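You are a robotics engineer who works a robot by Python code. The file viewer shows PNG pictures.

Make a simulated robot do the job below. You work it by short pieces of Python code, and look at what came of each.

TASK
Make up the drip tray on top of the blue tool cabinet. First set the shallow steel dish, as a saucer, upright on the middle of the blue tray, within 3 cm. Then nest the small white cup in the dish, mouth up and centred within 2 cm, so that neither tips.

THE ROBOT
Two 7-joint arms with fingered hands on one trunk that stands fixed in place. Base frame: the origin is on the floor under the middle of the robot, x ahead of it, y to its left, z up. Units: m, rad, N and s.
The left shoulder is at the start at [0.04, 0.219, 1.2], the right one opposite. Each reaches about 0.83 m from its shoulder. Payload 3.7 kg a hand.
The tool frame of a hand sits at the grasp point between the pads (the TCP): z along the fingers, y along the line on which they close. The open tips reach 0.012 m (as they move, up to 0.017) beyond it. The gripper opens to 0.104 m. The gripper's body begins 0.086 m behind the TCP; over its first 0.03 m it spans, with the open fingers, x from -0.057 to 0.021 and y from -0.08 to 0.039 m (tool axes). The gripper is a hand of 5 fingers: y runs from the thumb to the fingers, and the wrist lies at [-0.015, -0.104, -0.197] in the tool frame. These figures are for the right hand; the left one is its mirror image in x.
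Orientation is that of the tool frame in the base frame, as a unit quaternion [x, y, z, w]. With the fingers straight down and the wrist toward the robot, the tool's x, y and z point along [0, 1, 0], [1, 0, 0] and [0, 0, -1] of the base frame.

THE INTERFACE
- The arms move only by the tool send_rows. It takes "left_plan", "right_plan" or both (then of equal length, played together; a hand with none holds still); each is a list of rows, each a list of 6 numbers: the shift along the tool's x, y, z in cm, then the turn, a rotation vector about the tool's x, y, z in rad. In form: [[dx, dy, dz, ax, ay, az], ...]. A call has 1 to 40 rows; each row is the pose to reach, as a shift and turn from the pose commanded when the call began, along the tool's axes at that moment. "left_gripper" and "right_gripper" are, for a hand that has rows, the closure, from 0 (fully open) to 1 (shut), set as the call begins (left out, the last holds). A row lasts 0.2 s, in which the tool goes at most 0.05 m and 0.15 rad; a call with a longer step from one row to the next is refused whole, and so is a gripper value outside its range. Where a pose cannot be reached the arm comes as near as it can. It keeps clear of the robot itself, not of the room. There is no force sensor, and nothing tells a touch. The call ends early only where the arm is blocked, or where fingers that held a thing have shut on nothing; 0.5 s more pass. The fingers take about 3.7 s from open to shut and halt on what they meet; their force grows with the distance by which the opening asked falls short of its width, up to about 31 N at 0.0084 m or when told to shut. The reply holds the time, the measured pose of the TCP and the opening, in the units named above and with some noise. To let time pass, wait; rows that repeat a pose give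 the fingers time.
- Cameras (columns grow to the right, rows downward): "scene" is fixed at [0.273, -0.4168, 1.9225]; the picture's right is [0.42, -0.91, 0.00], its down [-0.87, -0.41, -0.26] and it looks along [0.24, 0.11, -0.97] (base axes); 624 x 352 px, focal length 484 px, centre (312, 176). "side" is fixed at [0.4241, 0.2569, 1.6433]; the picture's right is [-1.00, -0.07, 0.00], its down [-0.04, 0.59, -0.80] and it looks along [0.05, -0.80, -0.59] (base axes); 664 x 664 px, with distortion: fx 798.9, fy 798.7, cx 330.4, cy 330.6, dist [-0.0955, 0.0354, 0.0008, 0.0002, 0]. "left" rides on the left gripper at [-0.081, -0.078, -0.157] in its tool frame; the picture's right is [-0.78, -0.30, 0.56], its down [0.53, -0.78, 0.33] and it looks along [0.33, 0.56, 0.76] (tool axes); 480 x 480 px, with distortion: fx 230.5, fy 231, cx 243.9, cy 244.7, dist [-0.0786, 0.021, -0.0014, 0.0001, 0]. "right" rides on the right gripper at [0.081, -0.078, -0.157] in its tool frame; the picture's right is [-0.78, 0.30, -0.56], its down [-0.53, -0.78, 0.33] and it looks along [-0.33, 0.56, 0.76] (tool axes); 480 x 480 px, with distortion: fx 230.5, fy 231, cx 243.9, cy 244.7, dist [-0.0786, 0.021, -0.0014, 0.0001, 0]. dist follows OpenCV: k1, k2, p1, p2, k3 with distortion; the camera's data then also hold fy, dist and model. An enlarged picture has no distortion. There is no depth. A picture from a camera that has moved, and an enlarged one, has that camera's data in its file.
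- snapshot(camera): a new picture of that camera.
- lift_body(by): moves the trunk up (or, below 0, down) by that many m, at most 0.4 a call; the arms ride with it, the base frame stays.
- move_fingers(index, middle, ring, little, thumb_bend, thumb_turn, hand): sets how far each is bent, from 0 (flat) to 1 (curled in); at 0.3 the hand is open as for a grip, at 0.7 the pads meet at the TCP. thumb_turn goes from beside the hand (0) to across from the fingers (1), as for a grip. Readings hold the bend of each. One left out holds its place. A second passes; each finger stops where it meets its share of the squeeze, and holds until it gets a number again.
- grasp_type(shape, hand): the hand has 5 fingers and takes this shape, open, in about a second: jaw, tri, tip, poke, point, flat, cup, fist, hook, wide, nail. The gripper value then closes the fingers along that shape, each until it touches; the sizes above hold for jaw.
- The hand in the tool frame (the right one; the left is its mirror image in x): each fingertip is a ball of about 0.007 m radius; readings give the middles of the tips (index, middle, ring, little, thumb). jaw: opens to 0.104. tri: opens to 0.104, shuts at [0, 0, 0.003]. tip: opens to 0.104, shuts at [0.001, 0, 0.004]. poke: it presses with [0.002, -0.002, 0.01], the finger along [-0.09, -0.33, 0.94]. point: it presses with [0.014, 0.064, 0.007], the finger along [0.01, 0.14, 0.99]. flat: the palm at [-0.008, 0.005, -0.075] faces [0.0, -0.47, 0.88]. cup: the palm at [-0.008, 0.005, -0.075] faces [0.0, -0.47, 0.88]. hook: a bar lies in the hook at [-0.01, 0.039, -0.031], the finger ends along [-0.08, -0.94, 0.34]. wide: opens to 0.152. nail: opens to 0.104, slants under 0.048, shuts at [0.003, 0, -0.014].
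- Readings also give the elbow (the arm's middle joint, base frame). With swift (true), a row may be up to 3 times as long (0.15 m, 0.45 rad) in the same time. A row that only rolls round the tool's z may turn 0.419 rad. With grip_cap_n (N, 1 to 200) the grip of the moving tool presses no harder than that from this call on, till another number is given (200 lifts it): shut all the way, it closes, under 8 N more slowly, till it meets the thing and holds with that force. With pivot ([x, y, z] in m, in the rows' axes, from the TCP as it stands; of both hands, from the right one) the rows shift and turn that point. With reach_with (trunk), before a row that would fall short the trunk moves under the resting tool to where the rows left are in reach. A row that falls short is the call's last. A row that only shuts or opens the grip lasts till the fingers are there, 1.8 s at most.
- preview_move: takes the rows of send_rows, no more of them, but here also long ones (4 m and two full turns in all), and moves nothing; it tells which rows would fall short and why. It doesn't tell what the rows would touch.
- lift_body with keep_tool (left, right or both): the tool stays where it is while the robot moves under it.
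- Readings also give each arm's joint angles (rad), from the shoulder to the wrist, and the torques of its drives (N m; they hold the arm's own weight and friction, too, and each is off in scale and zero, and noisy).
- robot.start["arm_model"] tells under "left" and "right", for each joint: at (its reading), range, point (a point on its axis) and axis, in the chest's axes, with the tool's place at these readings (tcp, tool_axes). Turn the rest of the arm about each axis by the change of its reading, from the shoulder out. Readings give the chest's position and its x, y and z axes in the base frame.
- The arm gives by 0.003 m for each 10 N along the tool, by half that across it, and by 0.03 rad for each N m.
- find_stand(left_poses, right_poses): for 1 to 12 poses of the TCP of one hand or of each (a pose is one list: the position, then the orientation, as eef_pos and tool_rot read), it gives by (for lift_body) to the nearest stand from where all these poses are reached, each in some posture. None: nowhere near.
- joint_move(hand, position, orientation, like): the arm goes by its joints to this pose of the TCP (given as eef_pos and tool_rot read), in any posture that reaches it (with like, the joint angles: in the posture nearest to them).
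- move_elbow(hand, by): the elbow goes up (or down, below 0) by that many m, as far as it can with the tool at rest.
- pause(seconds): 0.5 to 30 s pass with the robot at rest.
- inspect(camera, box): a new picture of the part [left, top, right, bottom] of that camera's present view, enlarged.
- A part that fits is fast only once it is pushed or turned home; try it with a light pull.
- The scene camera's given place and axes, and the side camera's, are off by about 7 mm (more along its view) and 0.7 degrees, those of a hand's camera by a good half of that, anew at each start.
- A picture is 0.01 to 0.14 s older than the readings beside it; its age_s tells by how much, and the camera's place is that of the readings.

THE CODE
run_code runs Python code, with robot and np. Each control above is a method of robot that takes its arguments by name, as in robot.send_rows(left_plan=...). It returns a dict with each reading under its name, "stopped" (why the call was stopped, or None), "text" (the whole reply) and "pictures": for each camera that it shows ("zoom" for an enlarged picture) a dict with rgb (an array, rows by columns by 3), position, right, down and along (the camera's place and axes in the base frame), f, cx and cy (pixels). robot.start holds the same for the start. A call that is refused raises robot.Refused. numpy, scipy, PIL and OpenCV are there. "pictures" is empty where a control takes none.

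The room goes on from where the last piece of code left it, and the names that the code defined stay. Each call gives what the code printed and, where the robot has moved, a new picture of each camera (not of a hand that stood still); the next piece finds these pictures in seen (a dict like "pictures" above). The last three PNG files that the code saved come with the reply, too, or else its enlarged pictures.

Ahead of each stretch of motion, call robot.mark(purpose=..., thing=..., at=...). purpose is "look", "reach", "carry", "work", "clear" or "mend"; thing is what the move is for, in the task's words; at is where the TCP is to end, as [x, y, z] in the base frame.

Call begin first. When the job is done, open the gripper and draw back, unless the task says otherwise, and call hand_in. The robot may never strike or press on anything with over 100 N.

Request:
begin()

```text
The code runs in /workdir/runs/start0.
t: 0.0
left_eef_pos: [0.3582, -0.0505, 1.1653]
left_tool_rot: [0.707, 0.707, 0.0, -0.002]
left_width: 0.1036
left_shape: jaw
left_bend: [0.3, 0.3, 0.3, 0.3, 0.3, 0.97]
left_fingertips: [[-0.0065, 0.0577, 0.0021], [0.0107, 0.0595, 0.0037], [0.028, 0.0608, -0.0004], [0.0426, 0.0572, -0.0193], [-0.0001, -0.059, 0.002]]
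left_joint angles: [2.175, 0.18, -1.522, 1.983, 1.55, -1.625, 1.803]
left_joint torques: [10.97, 1.95, 6.39, -2.73, -1.0, -0.28, 0.12]
left_elbow: [0.2982, 0.2565, 1.3796]
right_eef_pos: [0.2884, -0.3153, 1.2192]
right_tool_rot: [0.707, 0.707, 0.0, -0.002]
right_width: 0.1038
right_shape: jaw
right_bend: [0.3, 0.3, 0.3, 0.3, 0.3, 0.97]
right_fingertips: [[0.0056, 0.0576, 0.0034], [-0.0099, 0.0594, 0.0034], [-0.0279, 0.0584, -0.0004], [-0.0434, 0.0574, -0.019], [0.0002, -0.0593, 0.0018]]
right_joint angles: [0.36, 1.742, 0.565, 2.314, -1.264, 1.656, -2.313]
right_joint torques: [4.86, 7.9, 3.88, -3.53, -0.43, -0.8, 0.06]
right_elbow: [0.0334, -0.529, 1.2626]
trunk travel left (down, up): [-0.437, 0.035]
chest position: [0.0009, -0.0017, 1.1987]
chest axes: [[1.0, 0.0, -0.001], [0.0, 1.0, 0.0019], [0.001, -0.0019, 1.0]]
at 0 s; pictures: scene, right, left, side
```

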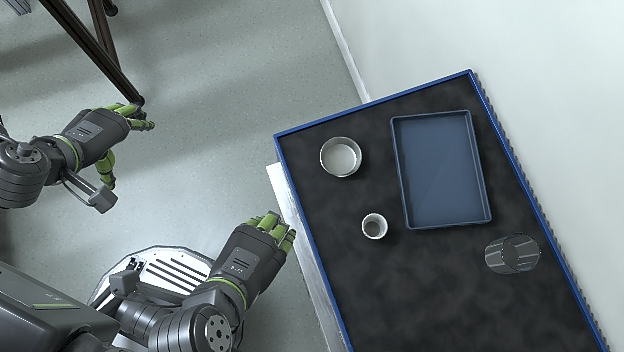

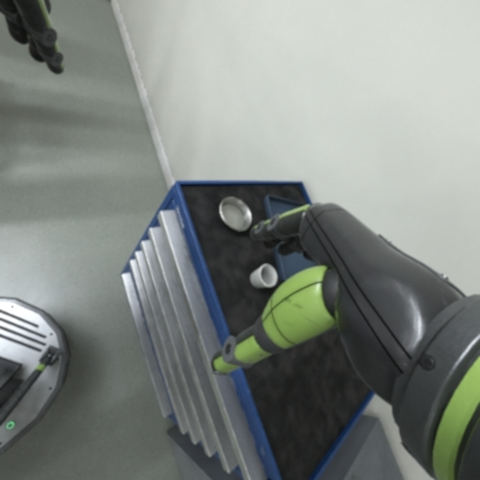

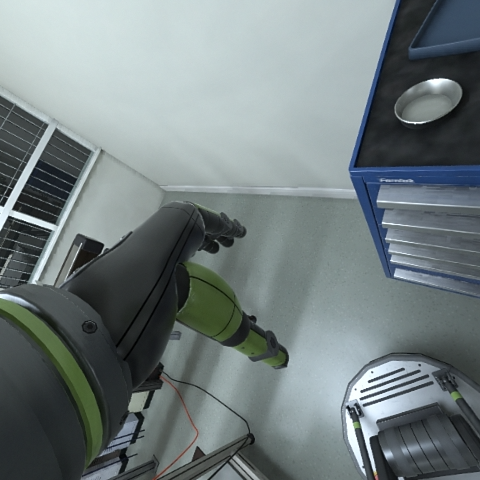

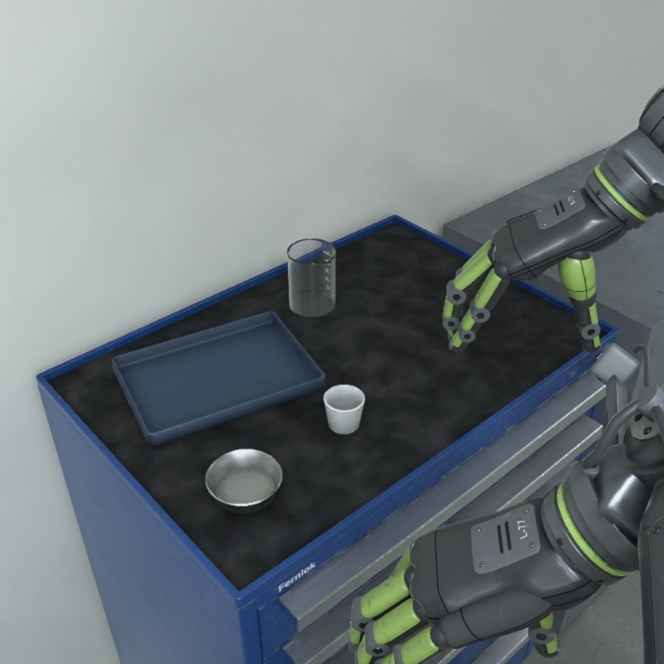

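```python
from PIL import Image
import cv2, json
S=robot.start
print(S.keys())
for k,p in S['pictures'].items():
    print(k,{a:(b if a!='rgb' else b.shape) for a,b in p.items()})
print(S['arm_model'])
Z={}
def insp(name,cam,box):
    r=robot.inspect(camera=cam,box=box)
    p=r['pictures']['zoom']; Z[name]=p
    Image.fromarray(p['rgb']).save(name+'.png')
    print(name,{a:(b if a!='rgb' else b.shape) for a,b in p.items()})
    return p
insp('sc_dish','scene',[305,122,377,194])
insp('sd_dish','side',[189,425,299,535])
insp('sd_cup','side',[290,355,400,465])
```

```text
dict_keys(['stopped', 'text', 't', 'left_eef_pos', 'left_tool_rot', 'left_width', 'left_shape', 'left_bend', 'left_fingertips', 'left_joint angles', 'left_joint torques', 'left_elbow', 'right_eef_pos', 'right_tool_rot', 'right_width', 'right_shape', 'right_bend', 'right_fingertips', 'right_joint angles', 'right_joint torques', 'right_elbow', 'trunk travel left (down, up)', 'chest position', 'chest axes', 'pictures', 'arm_model'])
scene {'position': array([ 0.273 , -0.4168,  1.9225]), 'right': array([ 0.4244, -0.9055,  0.    ]), 'down': array([-0.874 , -0.4096, -0.2613]), 'along': array([ 0.2366,  0.1109, -0.9653]), 'f': 483.6, 'cx': 312.0, 'cy': 176.0, 'age_s': 0.137, 'rgb': (352, 624, 3)}
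right {'position': array([ 0.2088, -0.2333,  1.3775]), 'right': array([ 0.2958, -0.7787,  0.5533]), 'down': array([-0.7788, -0.532 , -0.3324]), 'along': array([ 0.5531, -0.3327, -0.7638]), 'f': 230.5, 'cx': 243.9, 'cy': 244.7, 'fy': 231.0, 'dist': array([-0.0786,  0.021 , -0.0014,  0.0001,  0.    ]), 'model': 'radial', 'age_s': 0.118, 'rgb': (480, 480, 3)}
left {'position': array([ 0.2806, -0.1325,  1.3219]), 'right': array([-0.2968, -0.7757, -0.5571]), 'down': array([-0.7759,  0.5359, -0.3329]), 'along': array([ 0.5568,  0.3334, -0.7608]), 'f': 230.5, 'cx': 243.9, 'cy': 244.7, 'fy': 231.0, 'dist': array([-0.0786,  0.021 , -0.0014,  0.0001,  0.    ]), 'model': 'radial', 'age_s': 0.108, 'rgb': (480, 480, 3)}
side {'position': array([0.4241, 0.2569, 1.6433]), 'right': array([-0.9979, -0.065 ,  0.    ]), 'down': array([-0.0386,  0.5931, -0.8042]), 'along': array([ 0.0522, -0.8025, -0.5943]), 'f': 798.9, 'cx': 330.4, 'cy': 330.6, 'fy': 798.7, 'dist': array([-0.0955,  0.0354,  0.0008,  0.0002,  0.    ]), 'model': 'radial', 'age_s': 0.12, 'rgb': (664, 664, 3)}
{'left': {'at': [2.17485, 0.17994, -1.52228, 1.98322, 1.54933, -1.62403, 1.80223], 'range': [[-1.15192, 2.96706], [-0.40143, 2.56563], [-2.56563, 2.56563], [0.03491, 2.51327], [-2.86234, 2.86234], [-2.00713, 2.00713], [-3.00197, 3.00197]], 'point': [[0.0388, 0.1529, 0.0003], [0.0388, 0.2214, 0.0002], [0.1158, 0.2385, 0.0534], [0.2979, 0.2589, 0.1805], [0.2936, 0.1632, 0.1832], [0.2508, -0.0304, 0.1647], [0.2839, -0.0305, 0.1208]], 'axis': [[0.0, -1.0, 0.0019], [-0.5688, 0.0015, 0.8225], [-0.8092, -0.18, -0.5593], [0.5753, -0.0492, -0.8165], [0.2149, 0.9722, 0.0928], [-0.7767, 0.2277, -0.5872], [-0.6026, 0.0022, 0.798]], 'slides': [False, False, False, False, False, False, False], 'tcp': [0.3554, -0.0459, -0.0324], 'tool_axes':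 [[-0.0001, 1.0, -0.0028], [1.0, 0.0001, 0.001], [0.001, -0.0028, -1.0]]}, 'right': {'at': [0.35867, 1.74254, 0.56566, 2.31466, -1.26327, 1.65667, -2.31186], 'range': [[-1.15192, 2.96706], [-0.40143, 2.56563], [-2.56563, 2.56563], [0.03491, 2.51327], [-2.86234, 2.86234], [-2.00713, 2.00713], [-3.00197, 3.00197]], 'point': [[0.0388, -0.1484, 0.0009], [0.0388, -0.2169, 0.001], [0.0331, -0.3106, 0.0164], [0.0319, -0.5275, 0.0682], [0.0846, -0.4718, 0.1256], [0.1813, -0.3254, 0.2197], [0.2144, -0.3254, 0.1758]], 'axis': [[0.0, -1.0, 0.0019], [-0.936, -0.0007, -0.352], [-0.0601, -0.985, 0.1618], [-0.7945, 0.1453, 0.5897], [0.4854, 0.7354, 0.4727], [-0.5884, 0.6748, -0.4455], [0.6027, -0.0014, -0.798]], 'slides': [False, False, False, False, False, False, False], 'tcp': [0.286, -0.3107, 0.0225], 'tool_axes': [[0.0006, 1.0, -0.0013], [1.0, -0.0006, 0.0011], [0.0011, -0.0013, -1.0]]}}
sc_dish {'position': array([ 0.273 , -0.4168,  1.9225]), 'right': array([ 0.4244, -0.9055,  0.    ]), 'down': array([-0.874 , -0.4096, -0.2613]), 'along': array([ 0.2366,  0.1109, -0.9653]), 'f': 2364.1, 'cx': 170.2, 'cy': 264.0, 'age_s': 0.137, 'rgb': (352, 624, 3)}
sd_dish {'position': array([0.4241, 0.2569, 1.6433]), 'right': array([-0.9979, -0.065 ,  0.    ]), 'down': array([-0.0386,  0.5931, -0.8042]), 'along': array([ 0.0522, -0.8025, -0.5943]), 'f': 4752.2, 'cx': 849.7, 'cy': -562.7, 'age_s': 0.12, 'rgb': (664, 664, 3)}
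sd_cup {'position': array([0.4241, 0.2569, 1.6433]), 'right': array([-0.9979, -0.065 ,  0.    ]), 'down': array([-0.0386,  0.5931, -0.8042]), 'along': array([ 0.0522, -0.8025, -0.5943]), 'f': 4802.3, 'cx': 243.9, 'cy': -146.6, 'age_s': 0.12, 'rgb': (664, 664, 3)}
at 0 s; pictures: sc_dish.png, sd_dish.png, sd_cup.png
```

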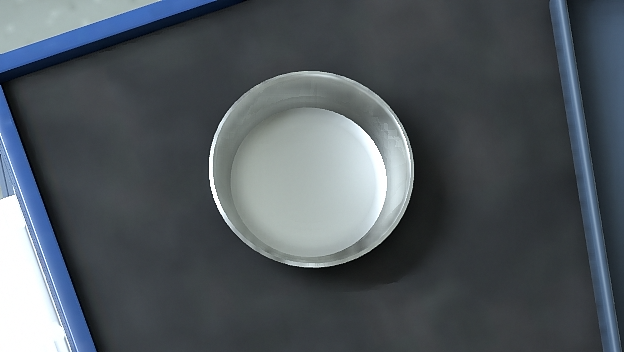

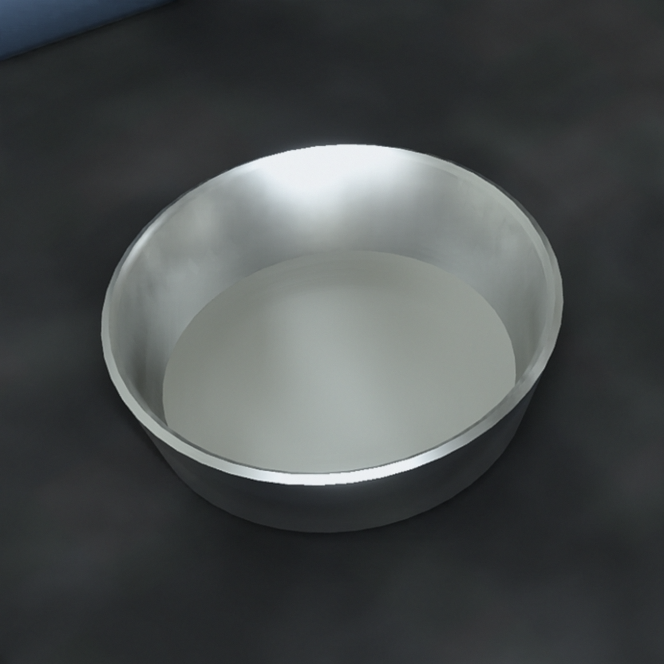

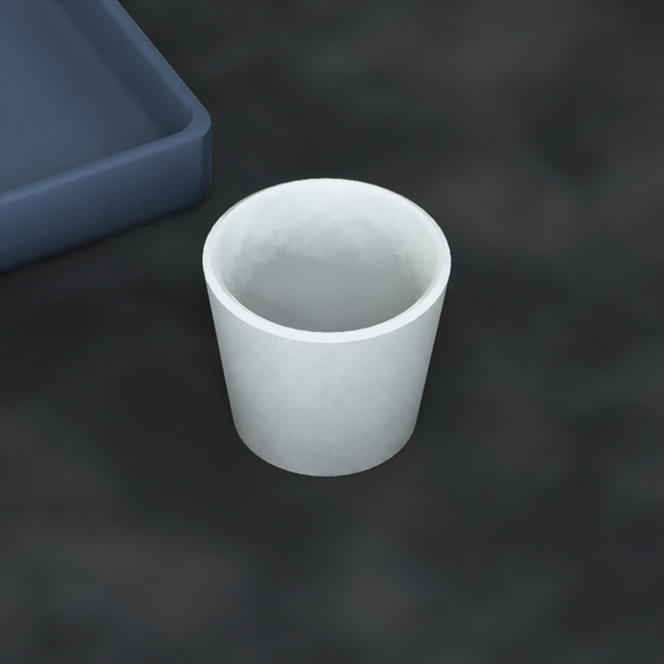

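```python
insp('sc_cup','scene',[339,190,411,262])
insp('sc_tray','scene',[370,100,510,240])
insp('sd_tray','side',[100,260,340,500])
```

```text
sc_cup {'position': array([ 0.273 , -0.4168,  1.9225]), 'right': array([ 0.4244, -0.9055,  0.    ]), 'down': array([-0.874 , -0.4096, -0.2613]), 'along': array([ 0.2366,  0.1109, -0.9653]), 'f': 2364.1, 'cx': 4.0, 'cy': -68.4, 'age_s': 0.137, 'rgb': (352, 624, 3)}
sc_tray {'position': array([ 0.273 , -0.4168,  1.9225]), 'right': array([ 0.4244, -0.9055,  0.    ]), 'down': array([-0.874 , -0.4096, -0.2613]), 'along': array([ 0.2366,  0.1109, -0.9653]), 'f': 1215.8, 'cx': -9.8, 'cy': 191.1, 'age_s': 0.137, 'rgb': (352, 624, 3)}
sd_tray {'position': array([0.4241, 0.2569, 1.6433]), 'right': array([-0.9979, -0.065 ,  0.    ]), 'down': array([-0.0386,  0.5931, -0.8042]), 'along': array([ 0.0522, -0.8025, -0.5943]), 'f': 2184.8, 'cx': 637.5, 'cy': 195.1, 'age_s': 0.12, 'rgb': (664, 664, 3)}
at 0 s; pictures: sc_cup.png, sc_tray.png, sd_tray.png
```

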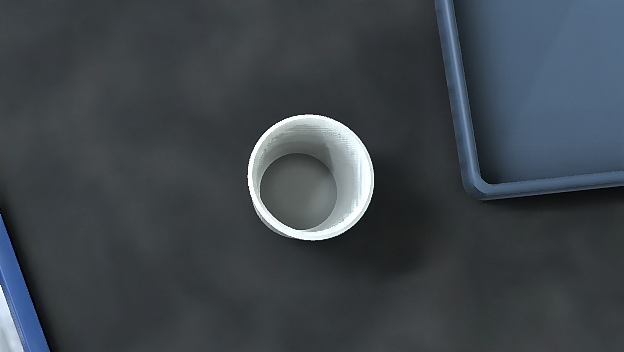

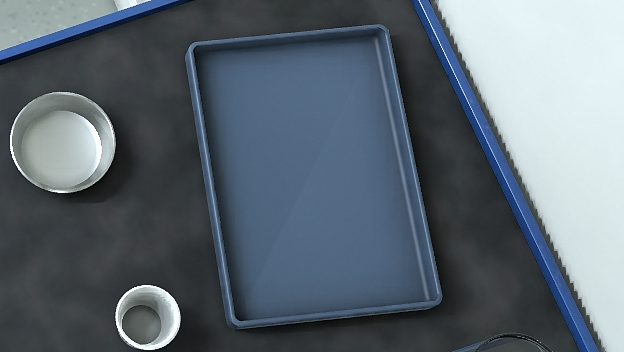

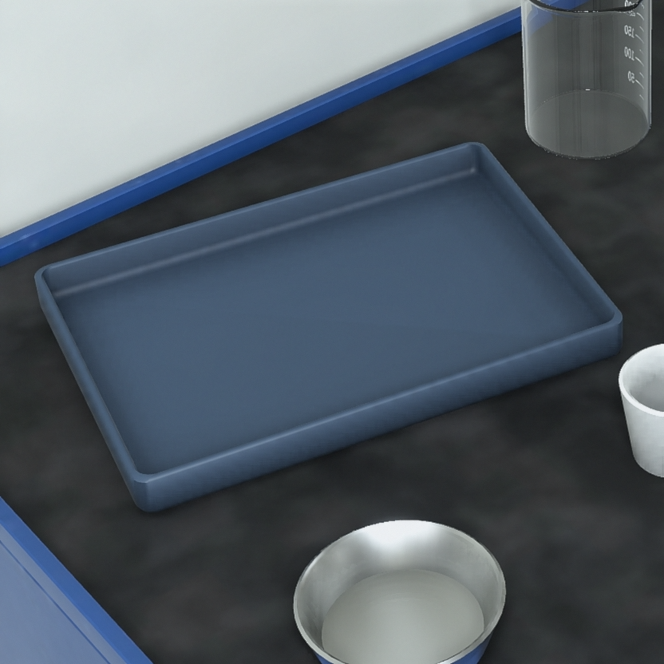

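```python
insp('l_dish','left',[380,52,480,152])
insp('r_dish','right',[195,174,275,254])
insp('r_cup','right',[223,236,303,316])
```

```text
l_dish {'position': array([ 0.2806, -0.1325,  1.3219]), 'right': array([-0.2968, -0.7757, -0.5571]), 'down': array([-0.7759,  0.5359, -0.3329]), 'along': array([ 0.5568,  0.3334, -0.7608]), 'f': 980.5, 'cx': -600.2, 'cy': 881.8, 'age_s': 0.108, 'rgb': (480, 480, 3)}
r_dish {'position': array([ 0.2088, -0.2333,  1.3775]), 'right': array([ 0.2958, -0.7787,  0.5533]), 'down': array([-0.7788, -0.532 , -0.3324]), 'along': array([ 0.5531, -0.3327, -0.7638]), 'f': 1370.7, 'cx': 293.6, 'cy': 423.8, 'age_s': 0.118, 'rgb': (480, 480, 3)}
r_cup {'position': array([ 0.2088, -0.2333,  1.3775]), 'right': array([ 0.2958, -0.7787,  0.5533]), 'down': array([-0.7788, -0.532 , -0.3324]), 'along': array([ 0.5531, -0.3327, -0.7638]), 'f': 1366.2, 'cx': 124.8, 'cy': 51.8, 'age_s': 0.118, 'rgb': (480, 480, 3)}
at 0 s; pictures: l_dish.png, r_dish.png, r_cup.png
```

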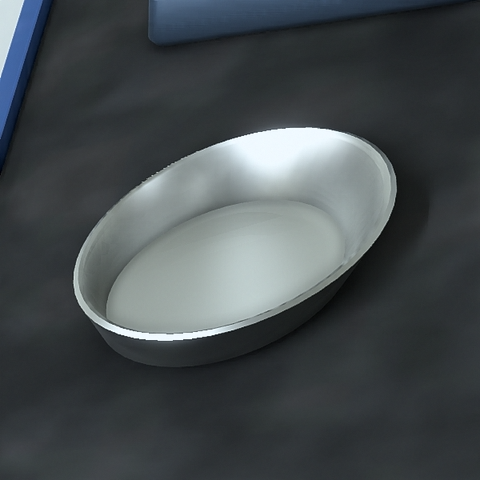

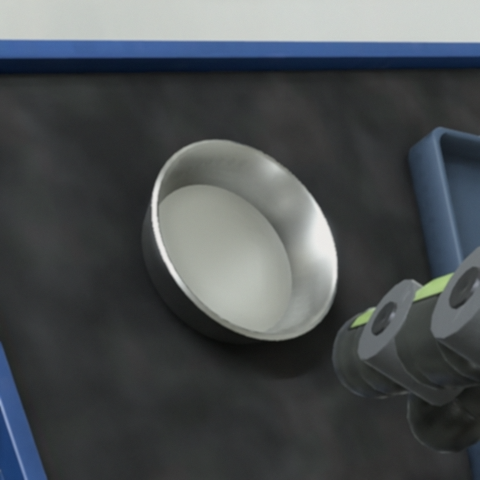

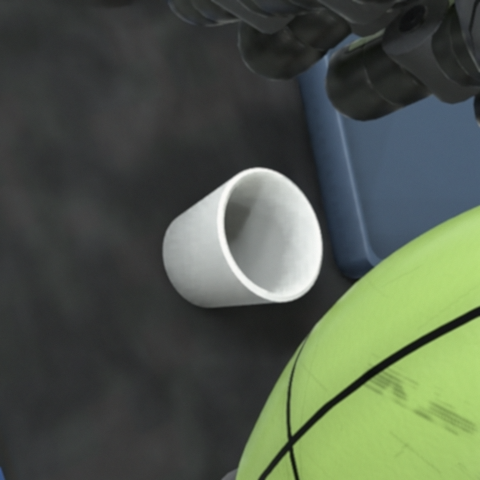

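```python
from scipy.spatial.transform import Rotation as Ro
from scipy.optimize import least_squares
def camR(p): 
    M=np.array([p['right'],p['down'],p['along']],float)
    u,s,vt=np.linalg.svd(M); return u@vt
def proj(p,X,d=None):
    X=np.atleast_2d(X); Rm=camR(p); pos=np.array(p['position'],float)
    c=(X-pos)@Rm.T
    if d is not None: c=Ro.from_rotvec(d[3:]).apply(c-d[:3])
    x=c[:,0]/c[:,2]; y=c[:,1]/c[:,2]
    if 'dist' in p:
        k1,k2,p1,p2,k3=p['dist']; r2=x*x+y*y; g=1+k1*r2+k2*r2*r2+k3*r2**3
        x,y=x*g+2*p1*x*y+p2*(r2+2*x*x), y*g+p1*(r2+2*y*y)+2*p2*x*y
    return np.c_[p['f']*x+p['cx'],p.get('fy',p['f'])*y+p['cy']]
def ray(p,uv,d=None):
    uv=np.atleast_2d(np.array(uv,float))
    if 'dist' in p:
        K=np.array([[p['f'],0,p['cx']],[0,p['fy'],p['cy']],[0,0,1]])
        n=cv2.undistortPoints(uv[:,None,:],K,np.array(p['dist']))[:,0]
    else: n=(uv-[p['cx'],p['cy']])/p['f']
    v=np.c_[n,np.ones(len(n))]; Rm=camR(p); o=np.array(p['position'],float)
    if d is not None:
        v=Ro.from_rotvec(d[3:]).inv().apply(v); o=o+d[:3]@Rm
    v=v@Rm
    return o,v/np.linalg.norm(v,axis=1)[:,None]
def onz(p,uv,z,d=None):
    o,v=ray(p,uv,d); return o+v*((z-o[2])/v[:,2])[:,None]
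def tri(obs):
    A=np.zeros((3,3));b=np.zeros(3);rs=[]
    for ob in obs:
        o,v=ray(*ob); v=v[0]; M=np.eye(3)-np.outer(v,v); A+=M; b+=M@o; rs.append((o,M))
    X=np.linalg.solve(A,b); return X.round(4),[round(float(np.linalg.norm(M@(X-o))),4) for o,M in rs]
print('dish',tri([(Z['sc_dish'],(311.5,169)),(Z['sd_dish'],(332,310)),(Z['l_dish'],(238,228)),(Z['r_dish'],(245,238))]))
print('cup',tri([(Z['sc_cup'],(311,177)),(Z['sd_cup'],(327,259)),(Z['r_cup'],(270,235))]))
for a,b in [((187,43),(140,482)),((387,25),(34,270)),((442,305),(480,140)),((230,328),(625,322))]:
    print('tray',tri([(Z['sc_tray'],a),(Z['sd_tray'],b)]))
P=S['pictures']
print('cab corner',tri([(P['scene'],(273,135)),(P['side'],(238,598)),(P['right'],(177,181)),(P['left'],(350,168))]))
print('cab corner',tri([(P['scene'],(471,69)),(P['side'],(37,376)),(P['right'],(303,181))]))
print('beaker top',tri([(P['scene'],(521,252)),(P['side'],(311,251))]))
insp('sc_c1','scene',[245,105,305,165]);insp('sd_c1','side',[183,540,293,650]);insp('l_c1','left',[310,128,390,208])
```

```text
dish (array([ 0.5579, -0.3538,  0.9855]), [0.0108, 0.0032, 0.0083, 0.0053])
cup (array([ 0.453 , -0.4679,  1.0072]), [0.0078, 0.0017, 0.0092])
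tray (array([ 0.6807, -0.4026,  0.9938]), [0.0018, 0.0018])
tray (array([ 0.7678, -0.5457,  0.9906]), [0.0009, 0.0009])
tray (array([ 0.5663, -0.6648,  0.9924]), [0.0003, 0.0003])
tray (array([ 0.4807, -0.5233,  0.9918]), [0.0, 0.0])
cab corner (array([ 0.5455, -0.2072,  0.9714]), [0.0119, 0.0028, 0.0053, 0.0083])
cab corner (array([ 0.8653, -0.524 ,  0.9718]), [0.0075, 0.0008, 0.0082])
beaker top (array([ 0.5142, -0.7107,  1.0648]), [0.0003, 0.0003])
sc_c1 {'position': array([ 0.273 , -0.4168,  1.9225]), 'right': array([ 0.4244, -0.9055,  0.    ]), 'down': array([-0.874 , -0.4096, -0.2613]), 'along': array([ 0.2366,  0.1109, -0.9653]), 'f': 2836.9, 'cx': 529.1, 'cy': 416.5, 'age_s': 0.137, 'rgb': (352, 624, 3)}
sd_c1 {'position': array([0.4241, 0.2569, 1.6433]), 'right': array([-0.9979, -0.065 ,  0.    ]), 'down': array([-0.0386,  0.5931, -0.8042]), 'along': array([ 0.0522, -0.8025, -0.5943]), 'f': 4644.9, 'cx': 877.4, 'cy': -1225.5, 'age_s': 0.12, 'rgb': (664, 664, 3)}
l_c1 {'position': array([ 0.2806, -0.1325,  1.3219]), 'right': array([-0.2968, -0.7757, -0.5571]), 'down': array([-0.7759,  0.5359, -0.3329]), 'along': array([ 0.5568,  0.3334, -0.7608]), 'f': 1284.8, 'cx': -371.5, 'cy': 681.4, 'age_s': 0.108, 'rgb': (480, 480, 3)}
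at 0 s; pictures: sc_c1.png, sd_c1.png, l_c1.png
```

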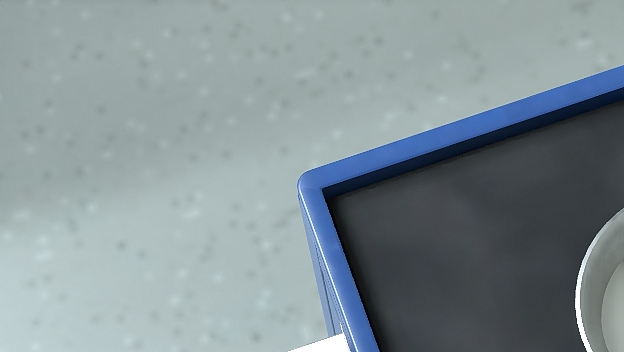

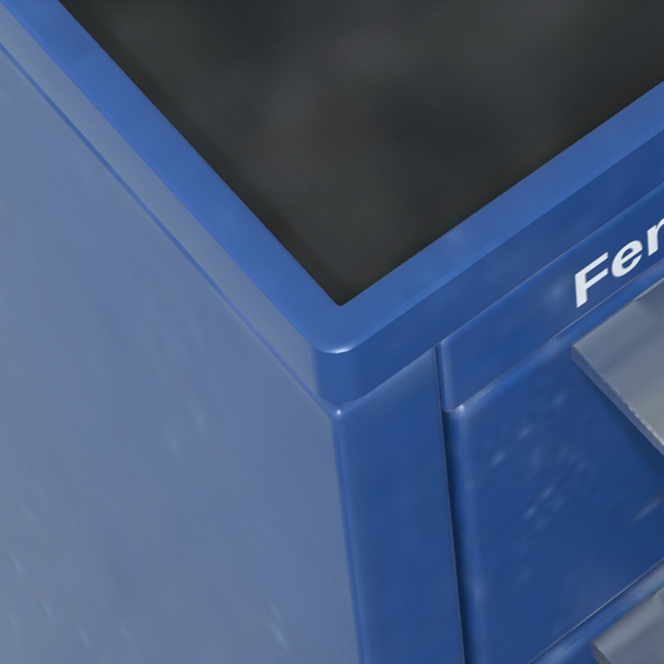

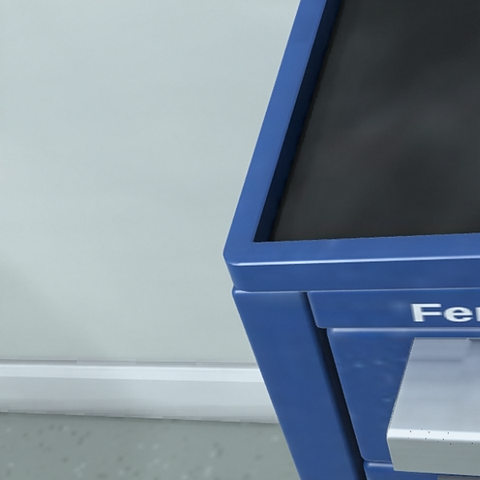

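```python
insp('sd_rh','side',[430,220,620,410]);insp('sc_lh','scene',[70,90,180,200]);insp('sc_rh','scene',[220,195,310,285])
```

```text
sd_rh {'position': array([0.4241, 0.2569, 1.6433]), 'right': array([-0.9979, -0.065 ,  0.    ]), 'down': array([-0.0386,  0.5931, -0.8042]), 'along': array([ 0.0522, -0.8025, -0.5943]), 'f': 2734.8, 'cx': -341.5, 'cy': 386.6, 'age_s': 0.12, 'rgb': (664, 664, 3)}
sc_lh {'position': array([ 0.273 , -0.4168,  1.9225]), 'right': array([ 0.4244, -0.9055,  0.    ]), 'down': array([-0.874 , -0.4096, -0.2613]), 'along': array([ 0.2366,  0.1109, -0.9653]), 'f': 1547.4, 'cx': 910.4, 'cy': 275.2, 'age_s': 0.137, 'rgb': (352, 624, 3)}
sc_rh {'position': array([ 0.273 , -0.4168,  1.9225]), 'right': array([ 0.4244, -0.9055,  0.    ]), 'down': array([-0.874 , -0.4096, -0.2613]), 'along': array([ 0.2366,  0.1109, -0.9653]), 'f': 1891.2, 'cx': 495.8, 'cy': -74.3, 'age_s': 0.137, 'rgb': (352, 624, 3)}
at 0 s; pictures: sd_rh.png, sc_lh.png, sc_rh.png
```

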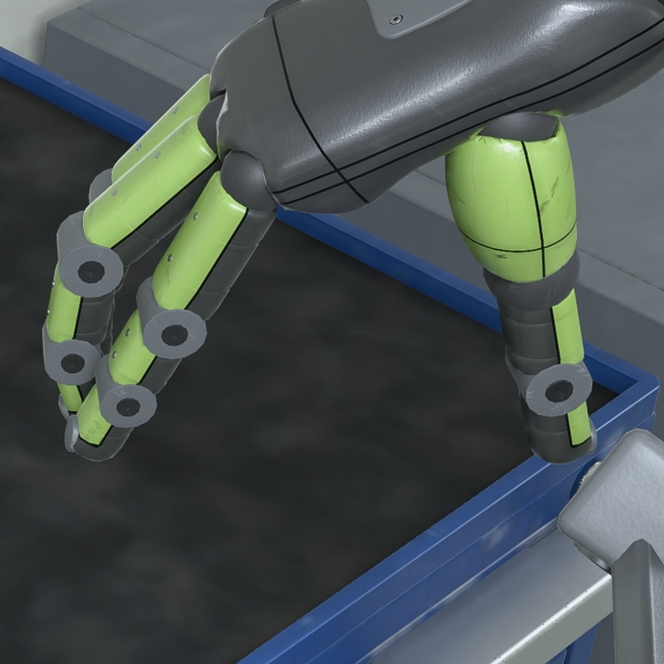

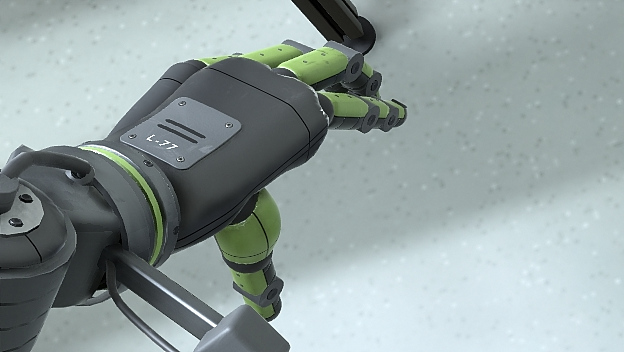

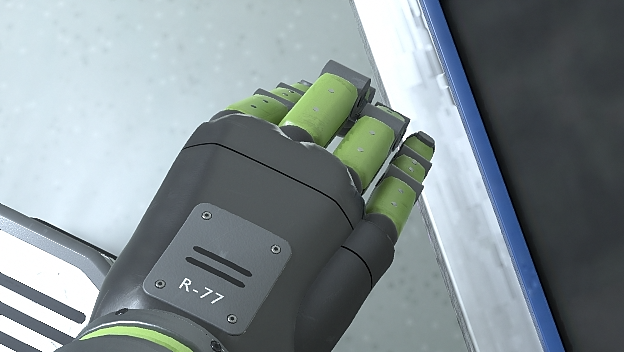

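```python
insp('r_c12','right',[160,110,320,270]);insp('sc_c2','scene',[441,40,501,100]);insp('sd_c2','side',[0,320,110,430])
```

```text
r_c12 {'position': array([ 0.2088, -0.2333,  1.3775]), 'right': array([ 0.2958, -0.7787,  0.5533]), 'down': array([-0.7788, -0.532 , -0.3324]), 'along': array([ 0.5531, -0.3327, -0.7638]), 'f': 669.6, 'cx': 251.8, 'cy': 404.3, 'age_s': 0.118, 'rgb': (480, 480, 3)}
sc_c2 {'position': array([ 0.273 , -0.4168,  1.9225]), 'right': array([ 0.4244, -0.9055,  0.    ]), 'down': array([-0.874 , -0.4096, -0.2613]), 'along': array([ 0.2366,  0.1109, -0.9653]), 'f': 2836.9, 'cx': -620.8, 'cy': 797.9, 'age_s': 0.137, 'rgb': (352, 624, 3)}
sd_c2 {'position': array([0.4241, 0.2569, 1.6433]), 'right': array([-0.9979, -0.065 ,  0.    ]), 'down': array([-0.0386,  0.5931, -0.8042]), 'along': array([ 0.0522, -0.8025, -0.5943]), 'f': 4644.9, 'cx': 1954.6, 'cy': 69.8, 'age_s': 0.12, 'rgb': (664, 664, 3)}
at 0 s; pictures: r_c12.png, sc_c2.png, sd_c2.png
```

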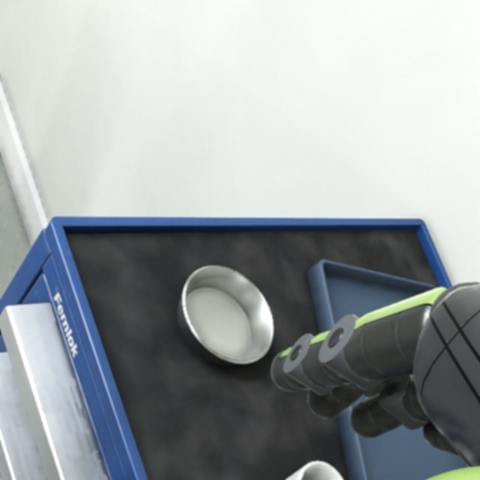

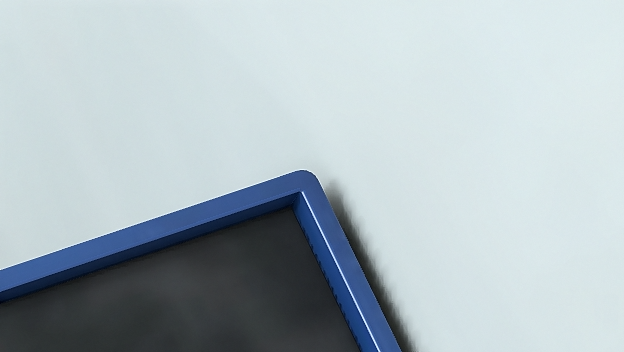

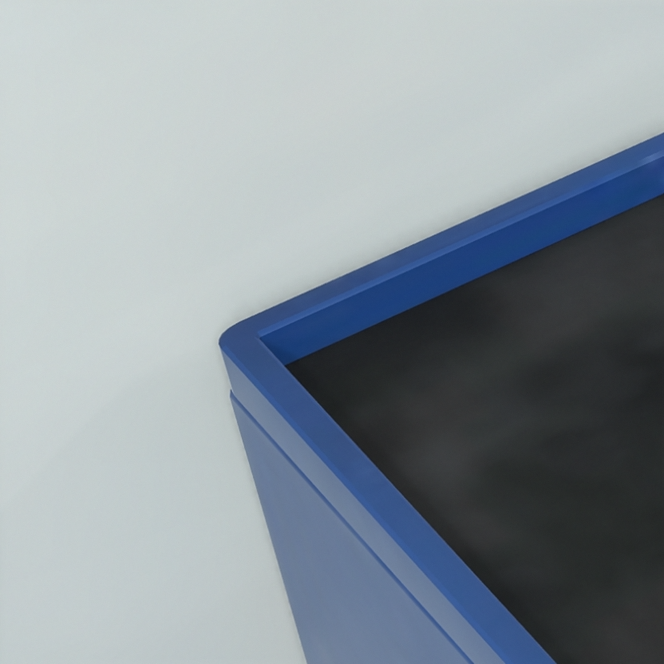

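```python
insp('r_th','right',[185,320,265,400]);insp('r_fi','right',[230,195,310,275]);insp('l_fi','left',[150,200,330,380])
```

```text
r_th {'position': array([ 0.2088, -0.2333,  1.3775]), 'right': array([ 0.2958, -0.7787,  0.5533]), 'down': array([-0.7788, -0.532 , -0.3324]), 'along': array([ 0.5531, -0.3327, -0.7638]), 'f': 1292.8, 'cx': 350.6, 'cy': -426.0, 'age_s': 0.118, 'rgb': (480, 480, 3)}
r_fi {'position': array([ 0.2088, -0.2333,  1.3775]), 'right': array([ 0.2958, -0.7787,  0.5533]), 'down': array([-0.7788, -0.532 , -0.3324]), 'along': array([ 0.5531, -0.3327, -0.7638]), 'f': 1370.7, 'cx': 83.0, 'cy': 297.8, 'age_s': 0.118, 'rgb': (480, 480, 3)}
l_fi {'position': array([ 0.2806, -0.1325,  1.3219]), 'right': array([-0.2968, -0.7757, -0.5571]), 'down': array([-0.7759,  0.5359, -0.3329]), 'along': array([ 0.5568,  0.3334, -0.7608]), 'f': 591.4, 'cx': 250.5, 'cy': 117.5, 'age_s': 0.108, 'rgb': (480, 480, 3)}
at 0 s; pictures: r_th.png, r_fi.png, l_fi.png
```

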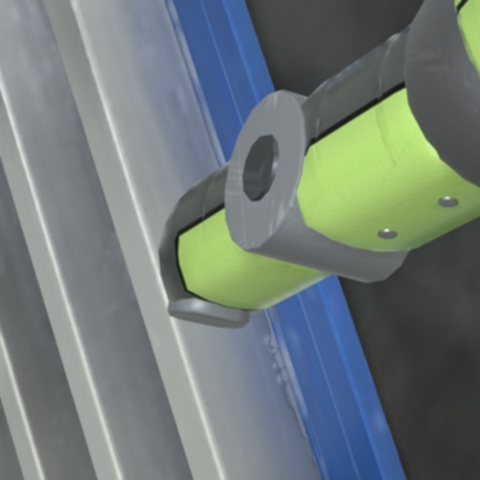

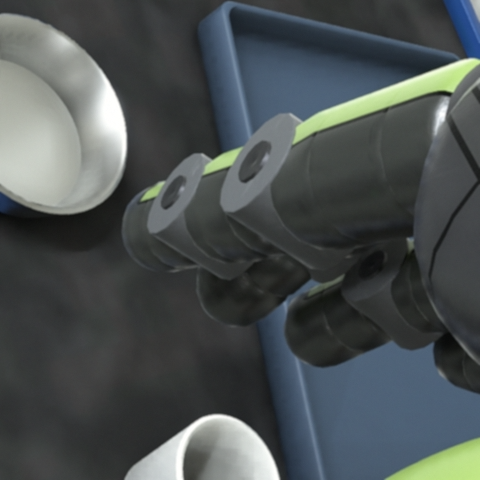

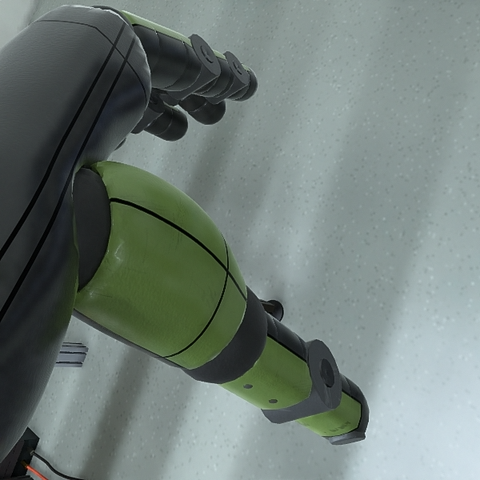

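```python
TIPS=np.array([[0.006,0.059,0.003],[-0.011,0.059,0.004],[-0.028,0.06,0],[-0.043,0.057,-0.019],[0,-0.06,0.002]])
def tipsW(r,h):
    T=TIPS.copy()
    if h=='left':T[:,0]*=-1
    T=(T+np.array(r[h+'_fingertips']))/2
    return np.array(r[h+'_eef_pos'])+Ro.from_quat(r[h+'_tool_rot']).apply(T)
RT=tipsW(S,'right');LT=tipsW(S,'left')
for n,T in [('sd_rh',RT),('sc_rh',RT),('sc_lh',LT),('r_th',RT),('r_fi',RT),('l_fi',LT)]:
    print(n,proj(Z[n],T).round(0).tolist())
print('side L',proj(P['side'],LT).round(0).tolist())
print('right L',proj(P['right'],LT).round(0).tolist())
insp('sd_c3','side',[340,165,450,275]);insp('r_lh','right',[0,0,90,90]);insp('sd_lh','side',[490,554,600,664])
```

```text
sd_rh [[101.0, 429.0], [93.0, 393.0], [91.0, 342.0], [101.0, 252.0], [563.0, 428.0]]
sc_rh [[321.0, 128.0], [361.0, 145.0], [402.0, 163.0], [435.0, 179.0], [188.0, 429.0]]
sc_lh [[402.0, 133.0], [376.0, 119.0], [346.0, 101.0], [304.0, 81.0], [274.0, 327.0]]
r_th [[412.0, -501.0], [481.0, -454.0], [566.0, -409.0], [701.0, -389.0], [199.0, 228.0]]
r_fi [[148.0, 218.0], [221.0, 268.0], [311.0, 315.0], [455.0, 337.0], [-78.0, 991.0]]
l_fi [[223.0, 86.0], [191.0, 110.0], [151.0, 128.0], [90.0, 139.0], [323.0, 427.0]]
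side L [[371.0, 626.0], [369.0, 649.0], [367.0, 669.0], [372.0, 675.0], [547.0, 641.0]]
right L [[54.0, 64.0], [37.0, 52.0], [18.0, 32.0], [-15.0, -10.0], [-90.0, 106.0]]
sd_c3 {'position': array([0.4241, 0.2569, 1.6433]), 'right': array([-0.9979, -0.065 ,  0.    ]), 'down': array([-0.0386,  0.5931, -0.8042]), 'along': array([ 0.0522, -0.8025, -0.5943]), 'f': 4773.5, 'cx': -56.3, 'cy': 996.4, 'age_s': 0.12, 'rgb': (664, 664, 3)}
r_lh {'position': array([ 0.2088, -0.2333,  1.3775]), 'right': array([ 0.2958, -0.7787,  0.5533]), 'down': array([-0.7788, -0.532 , -0.3324]), 'along': array([ 0.5531, -0.3327, -0.7638]), 'f': 1109.3, 'cx': 1264.5, 'cy': 1262.7, 'age_s': 0.118, 'rgb': (480, 480, 3)}
sd_lh {'position': array([0.4241, 0.2569, 1.6433]), 'right': array([-0.9979, -0.065 ,  0.    ]), 'down': array([-0.0386,  0.5931, -0.8042]), 'along': array([ 0.0522, -0.8025, -0.5943]), 'f': 4571.7, 'cx': -920.4, 'cy': -1291.9, 'age_s': 0.12, 'rgb': (664, 664, 3)}
at 0 s; pictures: sd_c3.png, r_lh.png, sd_lh.png
```

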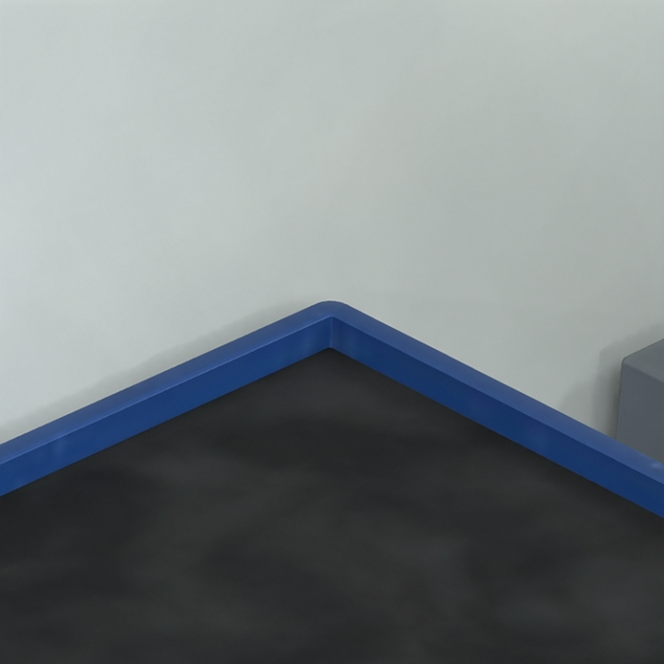

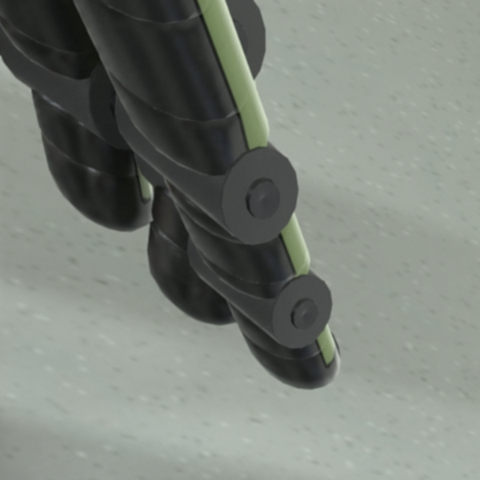

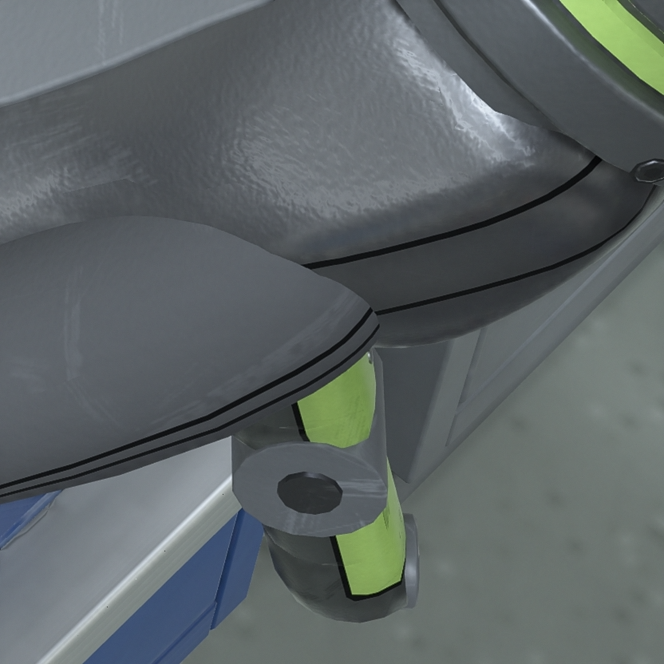

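```python
from scipy.ndimage import map_coordinates, gaussian_filter
def refine_ellipse(p,pts,w=4,sign=-1,n=72,keep=None):
    g=gaussian_filter(p['rgb'].astype(float).mean(2),0.8)
    e=cv2.fitEllipse(np.array(pts,np.float32))
    for it in range(2):
        (cx,cy),(a,b),an=e; a/=2;b/=2;an=np.radians(an); Rm=np.array([[np.cos(an),-np.sin(an)],[np.sin(an),np.cos(an)]])
        out=[]
        for t in np.linspace(0,2*np.pi,n,endpoint=False):
            q=Rm@[a*np.cos(t),b*np.sin(t)]+[cx,cy]; nn=Rm@[np.cos(t)/a,np.sin(t)/b]; nn/=np.linalg.norm(nn)
            s=np.linspace(-w,w,8*w+1); xy=q+s[:,None]*nn
            v=map_coordinates(g,[xy[:,1]-.5,xy[:,0]-.5],order=1); dv=sign*np.gradient(v); i=dv.argmax()
            if dv[i]>1.0 and 0<i<len(s)-1: out.append(xy[i])
        out=np.array(out); e=cv2.fitEllipse(out.astype(np.float32))
    return out
E={}
E['sc_dish']=refine_ellipse(Z['sc_dish'],[(209,170),(414,168),(310,70),(314,267.5),(240,98),(384,239)])
E['sd_dish']=refine_ellipse(Z['sd_dish'],[(101.5,335),(563,297),(345,144),(320,485),(200,464),(470,438),(170,203),(500,190)])
E['l_dish']=refine_ellipse(Z['l_dish'],[(74,280),(397,185),(305,127),(160,340),(190,156),(300,302),(110,207),(360,257)])
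E['r_dish']=refine_ellipse(Z['r_dish'],[(151,205),(338,265),(215,139),(272,341),(300,181),(190,298)])
E['sc_cup']=refine_ellipse(Z['sc_cup'],[(248,177),(374,178),(310,114),(312,240),(267,132),(356,222)])
E['sd_cup']=refine_ellipse(Z['sd_cup'],[(202.5,260),(451,260),(327,178),(327,343),(240,201),(415,318)])
E['r_cup']=refine_ellipse(Z['r_cup'],[(218,218),(323,248),(258,167),(282,302),(300,188),(240,280)])
ims=[]
for k,v in E.items():
    im=Z[k]['rgb'].copy()
    for q in v: cv2.circle(im,(int(q[0]),int(q[1])),2,(255,0,0),-1)
    c=v.mean(0); h=int(np.abs(v-c).max()*1.2)
    ims.append(np.array(Image.fromarray(im).crop((int(c[0]-h),int(c[1]-h),int(c[0]+h),int(c[1]+h))).resize((320,320))))
ims.append(np.zeros_like(ims[0]))
Image.fromarray(np.vstack([np.hstack(ims[:4]),np.hstack(ims[4:])])).save('edges.png')
CI={'sc':0,'sd':1,'r':2,'l':3}
def ci(n): return CI[n.split('_')[0]]
known=[('sd_rh',RT[0],(98,434)),('sd_rh',RT[4],(562,431)),('sc_rh',RT[3],(417,150)),('sc_lh',LT[0],(392,113)),('sc_lh',LT[4],(262,303)),
('r_th',RT[4],(225,250)),('r_fi',RT[0],(165,228)),('r_fi',RT[1],(238,283)),('r_fi',RT[2],(327,325)),('r_fi',RT[3],(475,350)),
('l_fi',LT[0],(238,83)),('l_fi',LT[1],(207,106)),('l_fi',LT[2],(168,122)),('l_fi',LT[4],(338,415)),
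('r_lh',LT[0],(297,347)),('r_lh',LT[1],(203,277)),('r_lh',LT[2],(105,180)),('sd_lh',LT[4],(338,555))]
cab=[('sc_c1',0,1,(322,189)),('sd_c1',0,1,(340,306)),('l_c1',0,1,(253,242)),('r_c12',0,1,(63.5,226)),
('sc_c2',1,1,(302,191)),('sd_c2',1,1,(259,336)),('r_c12',1,1,(419,225)),('sc_c2',1,0,(292,206)),
('sd_c3',2,1,(332,317)),('sd_c3',2,0,(330,348)),('sd_rh',3,1,(641,381))]
bottoms={'dish':[('sd_dish',[(330,533),(250,522),(420,516),(200,496),(480,478)]),('l_dish',[(175,367),(135,361),(240,356),(290,333)])],
 'cup':[('sd_cup',[(327,476),(280,468),(370,468),(250,449),(400,449)]),('r_cup',[(163,250),(170,278),(190,302)])]}
names=['cx','cy','ca','cw','cl','zt','z0','dx','dy','dz','dr','db','ux','uy','uz','ur','ub']
x0=np.r_[np.zeros(24),0.545,-0.22,-0.78,0.43,0.68,0.972,0.96,0.558,-0.354,0.986,0.043,0.035,0.453,-0.468,1.007,0.025,0.019]
def cabpt(g,i,top):
    u=np.array([np.cos(g['ca']),np.sin(g['ca'])]); v=np.array([u[1],-u[0]])
    q=np.array([g['cx'],g['cy']])+u*g['cw']*(i in(1,2))+v*g['cl']*(i in(2,3))
    return np.r_[q,g['zt'] if top else g['z0']]
def perr(n,X,uv,D,s):
    p=Z[n]; return (proj(p,X,D[ci(n)])[0]-uv)/p['f']*((X-p['position'])@p['along'])/s
def res(x):
    D=x[:24].reshape(4,6); g=dict(zip(names,x[24:])); r=[]
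    for i,k in enumerate([1,1,.6,.6]):
        r+=list(D[i,:3]/(np.array([.004,.004,.007])*k))+list(D[i,3:]/(0.008*k))
    for n,X,uv in known: r+=list(perr(n,X,uv,D,0.0015))
    for n,i,t,uv in cab: r+=list(perr(n,cabpt(g,i,t),uv,D,0.0006))
    for n,pts in E.items():
        a='d' if 'dish' in n else 'u'
        Q=onz(Z[n],pts,g[a+'z'],D[ci(n)]); r+=list((np.hypot(Q[:,0]-g[a+'x'],Q[:,1]-g[a+'y'])-g[a+'r'])/0.0012)
    for o,l in bottoms.items():
        a='d' if o=='dish' else 'u'
        for n,pts in l:
            Q=onz(Z[n],pts,g['z0'],D[ci(n)]); r+=list((np.hypot(Q[:,0]-g[a+'x'],Q[:,1]-g[a+'y'])-g[a+'b'])/0.001)
    return np.array(r)
sol=least_squares(res,x0,loss='soft_l1',x_scale=0.01)
D=sol.x[:24].reshape(4,6); G=dict(zip(names,sol.x[24:]))
sd=np.sqrt(np.diag(np.linalg.inv(sol.jac.T@sol.jac)))
np.set_printoptions(precision=4,suppress=True,linewidth=150)
print(D); print({k:(round(v,4),round(s,4)) for (k,v),s in zip(G.items(),sd[24:])})
r=res(sol.x); print(r[:24+2*len(known)+2*len(cab)].round(1)); print(np.sqrt((r**2).mean()))
TC=[]
for a,b in [((187,43),(140,482)),((387,25),(34,270)),((442,305),(480,140)),((230,328),(625,322))]:
    t=tri([(Z['sc_tray'],a,D[0]),(Z['sd_tray'],b,D[1])]);print('tray',t);TC.append(t[0])
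TC=np.array(TC);print(TC.mean(0))
print('beaker top',tri([(P['scene'],(521,252),D[0]),(P['side'],(311,251),D[1])]))
```

```text
[[ 0.0028  0.0043 -0.0061  0.0071 -0.0051  0.0047]
 [ 0.0011 -0.0007  0.0066 -0.0009 -0.0015 -0.0012]
 [-0.0046 -0.0012  0.0001 -0.0048 -0.008  -0.0001]
 [-0.005   0.0015 -0.0043 -0.0002  0.0024  0.0012]]
{'cx': (np.float64(0.5432), np.float64(0.0015)), 'cy': (np.float64(-0.2169), np.float64(0.0008)), 'ca': (np.float64(-0.7854), np.float64(0.0024)), 'cw': (np.float64(0.4412), np.float64(0.0025)), 'cl': (np.float64(0.6603), np.float64(0.0037)), 'zt': (np.float64(0.9707), np.float64(0.002)), 'z0': (np.float64(0.9604), np.float64(0.0022)), 'dx': (np.float64(0.5582), np.float64(0.0016)), 'dy': (np.float64(-0.3566), np.float64(0.0012)), 'dz': (np.float64(0.9849), np.float64(0.0018)), 'dr': (np.float64(0.0428), np.float64(0.0002)), 'db': (np.float64(0.0331), np.float64(0.0008)), 'ux': (np.float64(0.4526), np.float64(0.0012)), 'uy': (np.float64(-0.4749), np.float64(0.0017)), 'uz': (np.float64(1.003), np.float64(0.0017)), 'ur': (np.float64(0.025), np.float64(0.0002)), 'ub': (np.float64(0.0182), np.float64(0.0008))}
[ 0.7  1.1 -0.9  0.9 -0.6  0.6  0.3 -0.2  0.9 -0.1 -0.2 -0.1 -1.9 -0.5  0.  -1.  -1.7 -0.  -2.1  0.6 -1.  -0.   0.5  0.2 -0.2 -0.1  0.1  0.3  0.1
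  0.2  0.1 -0.4  0.6  0.2  0.  -0.3  0.   0.4 -0.1 -0.1  0.   0.5 -0.4  0.1 -0.  -0.1 -0.3  0.1 -0.3  0.4  0.4 -0.3 -0.4 -0.5  0.1 -0.  -0.  -0.4
  0.5 -0.1 -0.4 -0.2  0.3 -0.2  0.1 -0.3 -1.   0.1 -0.3  0.6  0.1  0.6  4.4 -0.1  0.4 -0.8  0.2 -0.   0.4  0.  -1.1 -0. ]
0.32205811409756663
tray (array([ 0.6794, -0.4142,  0.9858]), [0.0005, 0.0005])
tray (array([ 0.7677, -0.5589,  0.9826]), [0.0002, 0.0002])
tray (array([ 0.5649, -0.6811,  0.9829]), [0.0002, 0.0002])
tray (array([ 0.4779, -0.5376,  0.9822]), [0.0013, 0.0013])
[ 0.6225 -0.5479  0.9834]
beaker top (array([ 0.5124, -0.7277,  1.056 ]), [0.0006, 0.0006])
at 0 s; pictures: edges.png
```

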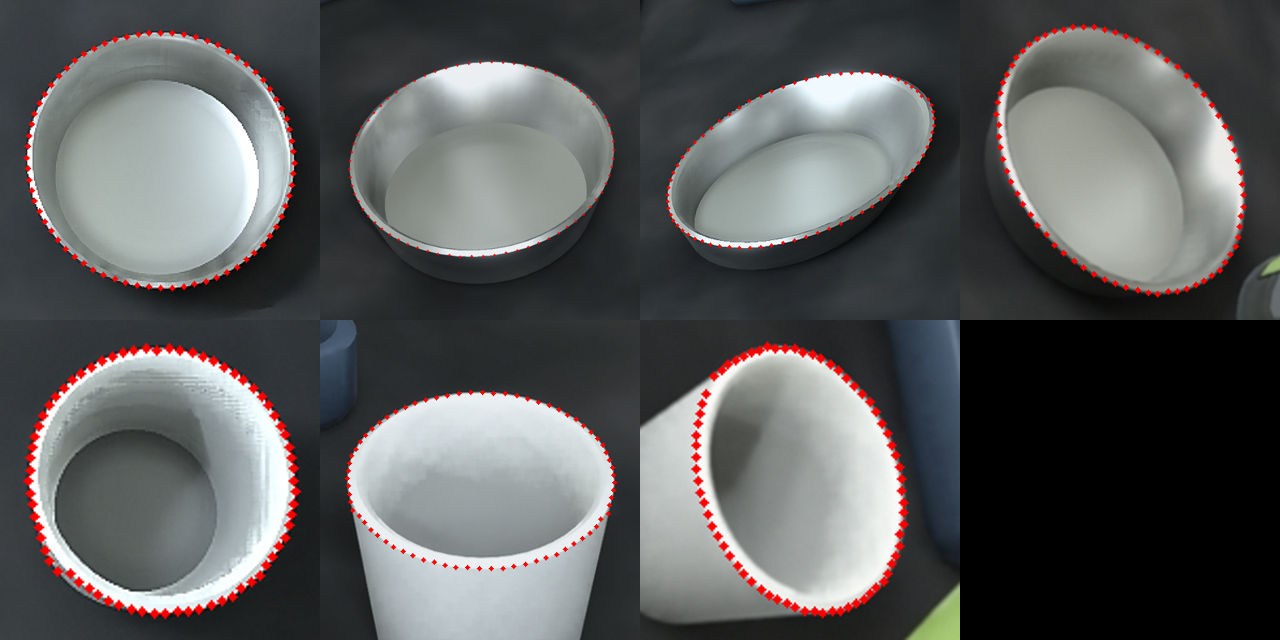

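```python
R0=Ro.from_matrix(np.array([[0,1,0],[1,0,0],[0,0,-1]]).T)
cmd={'p':np.array(S['right_eef_pos'],float),'R':R0}
def rows_for(pts,Rs=None):
    out=[]
    for i,q in enumerate(pts):
        Rr=cmd['R'] if Rs is None else Rs[i]
        out.append([float(v) for v in np.r_[100*cmd['R'].inv().apply(np.array(q)-cmd['p']),(cmd['R'].inv()*Rr).as_rotvec()]])
    return out
def bez(ctrl,n):
    from math import comb
    ctrl=np.array(ctrl,float);k=len(ctrl)-1;t=np.linspace(0,1,600)
    C=sum(comb(k,i)*((t**i)*(1-t)**(k-i))[:,None]*ctrl[i] for i in range(k+1))
    s=np.r_[0,np.cumsum(np.linalg.norm(np.diff(C,axis=0),axis=1))]
    u=np.arange(1,n+1)/n; u=(1-np.cos(np.pi*u))/2
    return np.array([np.interp(u*s[-1],s,C[:,j]) for j in range(3)]).T
def show(r):
    for k in ['t','stopped','right_eef_pos','right_tool_rot','right_width','right_shape','right_bend','right_fingertips','right_joint angles','right_joint torques','right_elbow','chest position']: print(k,r.get(k))
def go(pts,Rs=None,**kw):
    global last
    r=robot.send_rows(right_plan=rows_for(pts,Rs),**kw)
    cmd['p']=np.array(pts[-1],float)
    if Rs is not None: cmd['R']=Rs[-1]
    last=r; print('cmd',cmd['p']); show(r); return r
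DISH=np.array([G['dx'],G['dy']]);CUP=np.array([G['ux'],G['uy']]);TRAY=TC.mean(0)[:2]
way=[np.r_[DISH,1.03],np.r_[DISH,0.982],np.r_[DISH,1.04],np.r_[TRAY,1.04],np.r_[TRAY,0.985],np.r_[TRAY,1.05],np.r_[CUP,1.05],np.r_[CUP,1.003],np.r_[CUP,1.06],np.r_[TRAY,1.06],np.r_[TRAY,1.008],np.r_[TRAY,1.1],[0.42,-0.42,1.18]]
print(robot.preview_move(right_plan=rows_for(way))['text'])
```

```text
right hand would fall short: row 4, 5, 6, 7, 10, 11, 12, 13 (row 4: joint 1, 7 at its end (1 is at the shoulder); short by 0.084 m and 0.0 rad; another posture of the arm reaches the last pose; with reach_with the robot looks for a place from which the rows are in reach)
right fingertips at the last pose, as now bent (base frame): [[0.477, -0.413, 1.178], [0.478, -0.43, 1.177], [0.478, -0.447, 1.181], [0.476, -0.462, 1.2], [0.36, -0.419, 1.179]]
at 0 s; pictures: scene, side
```

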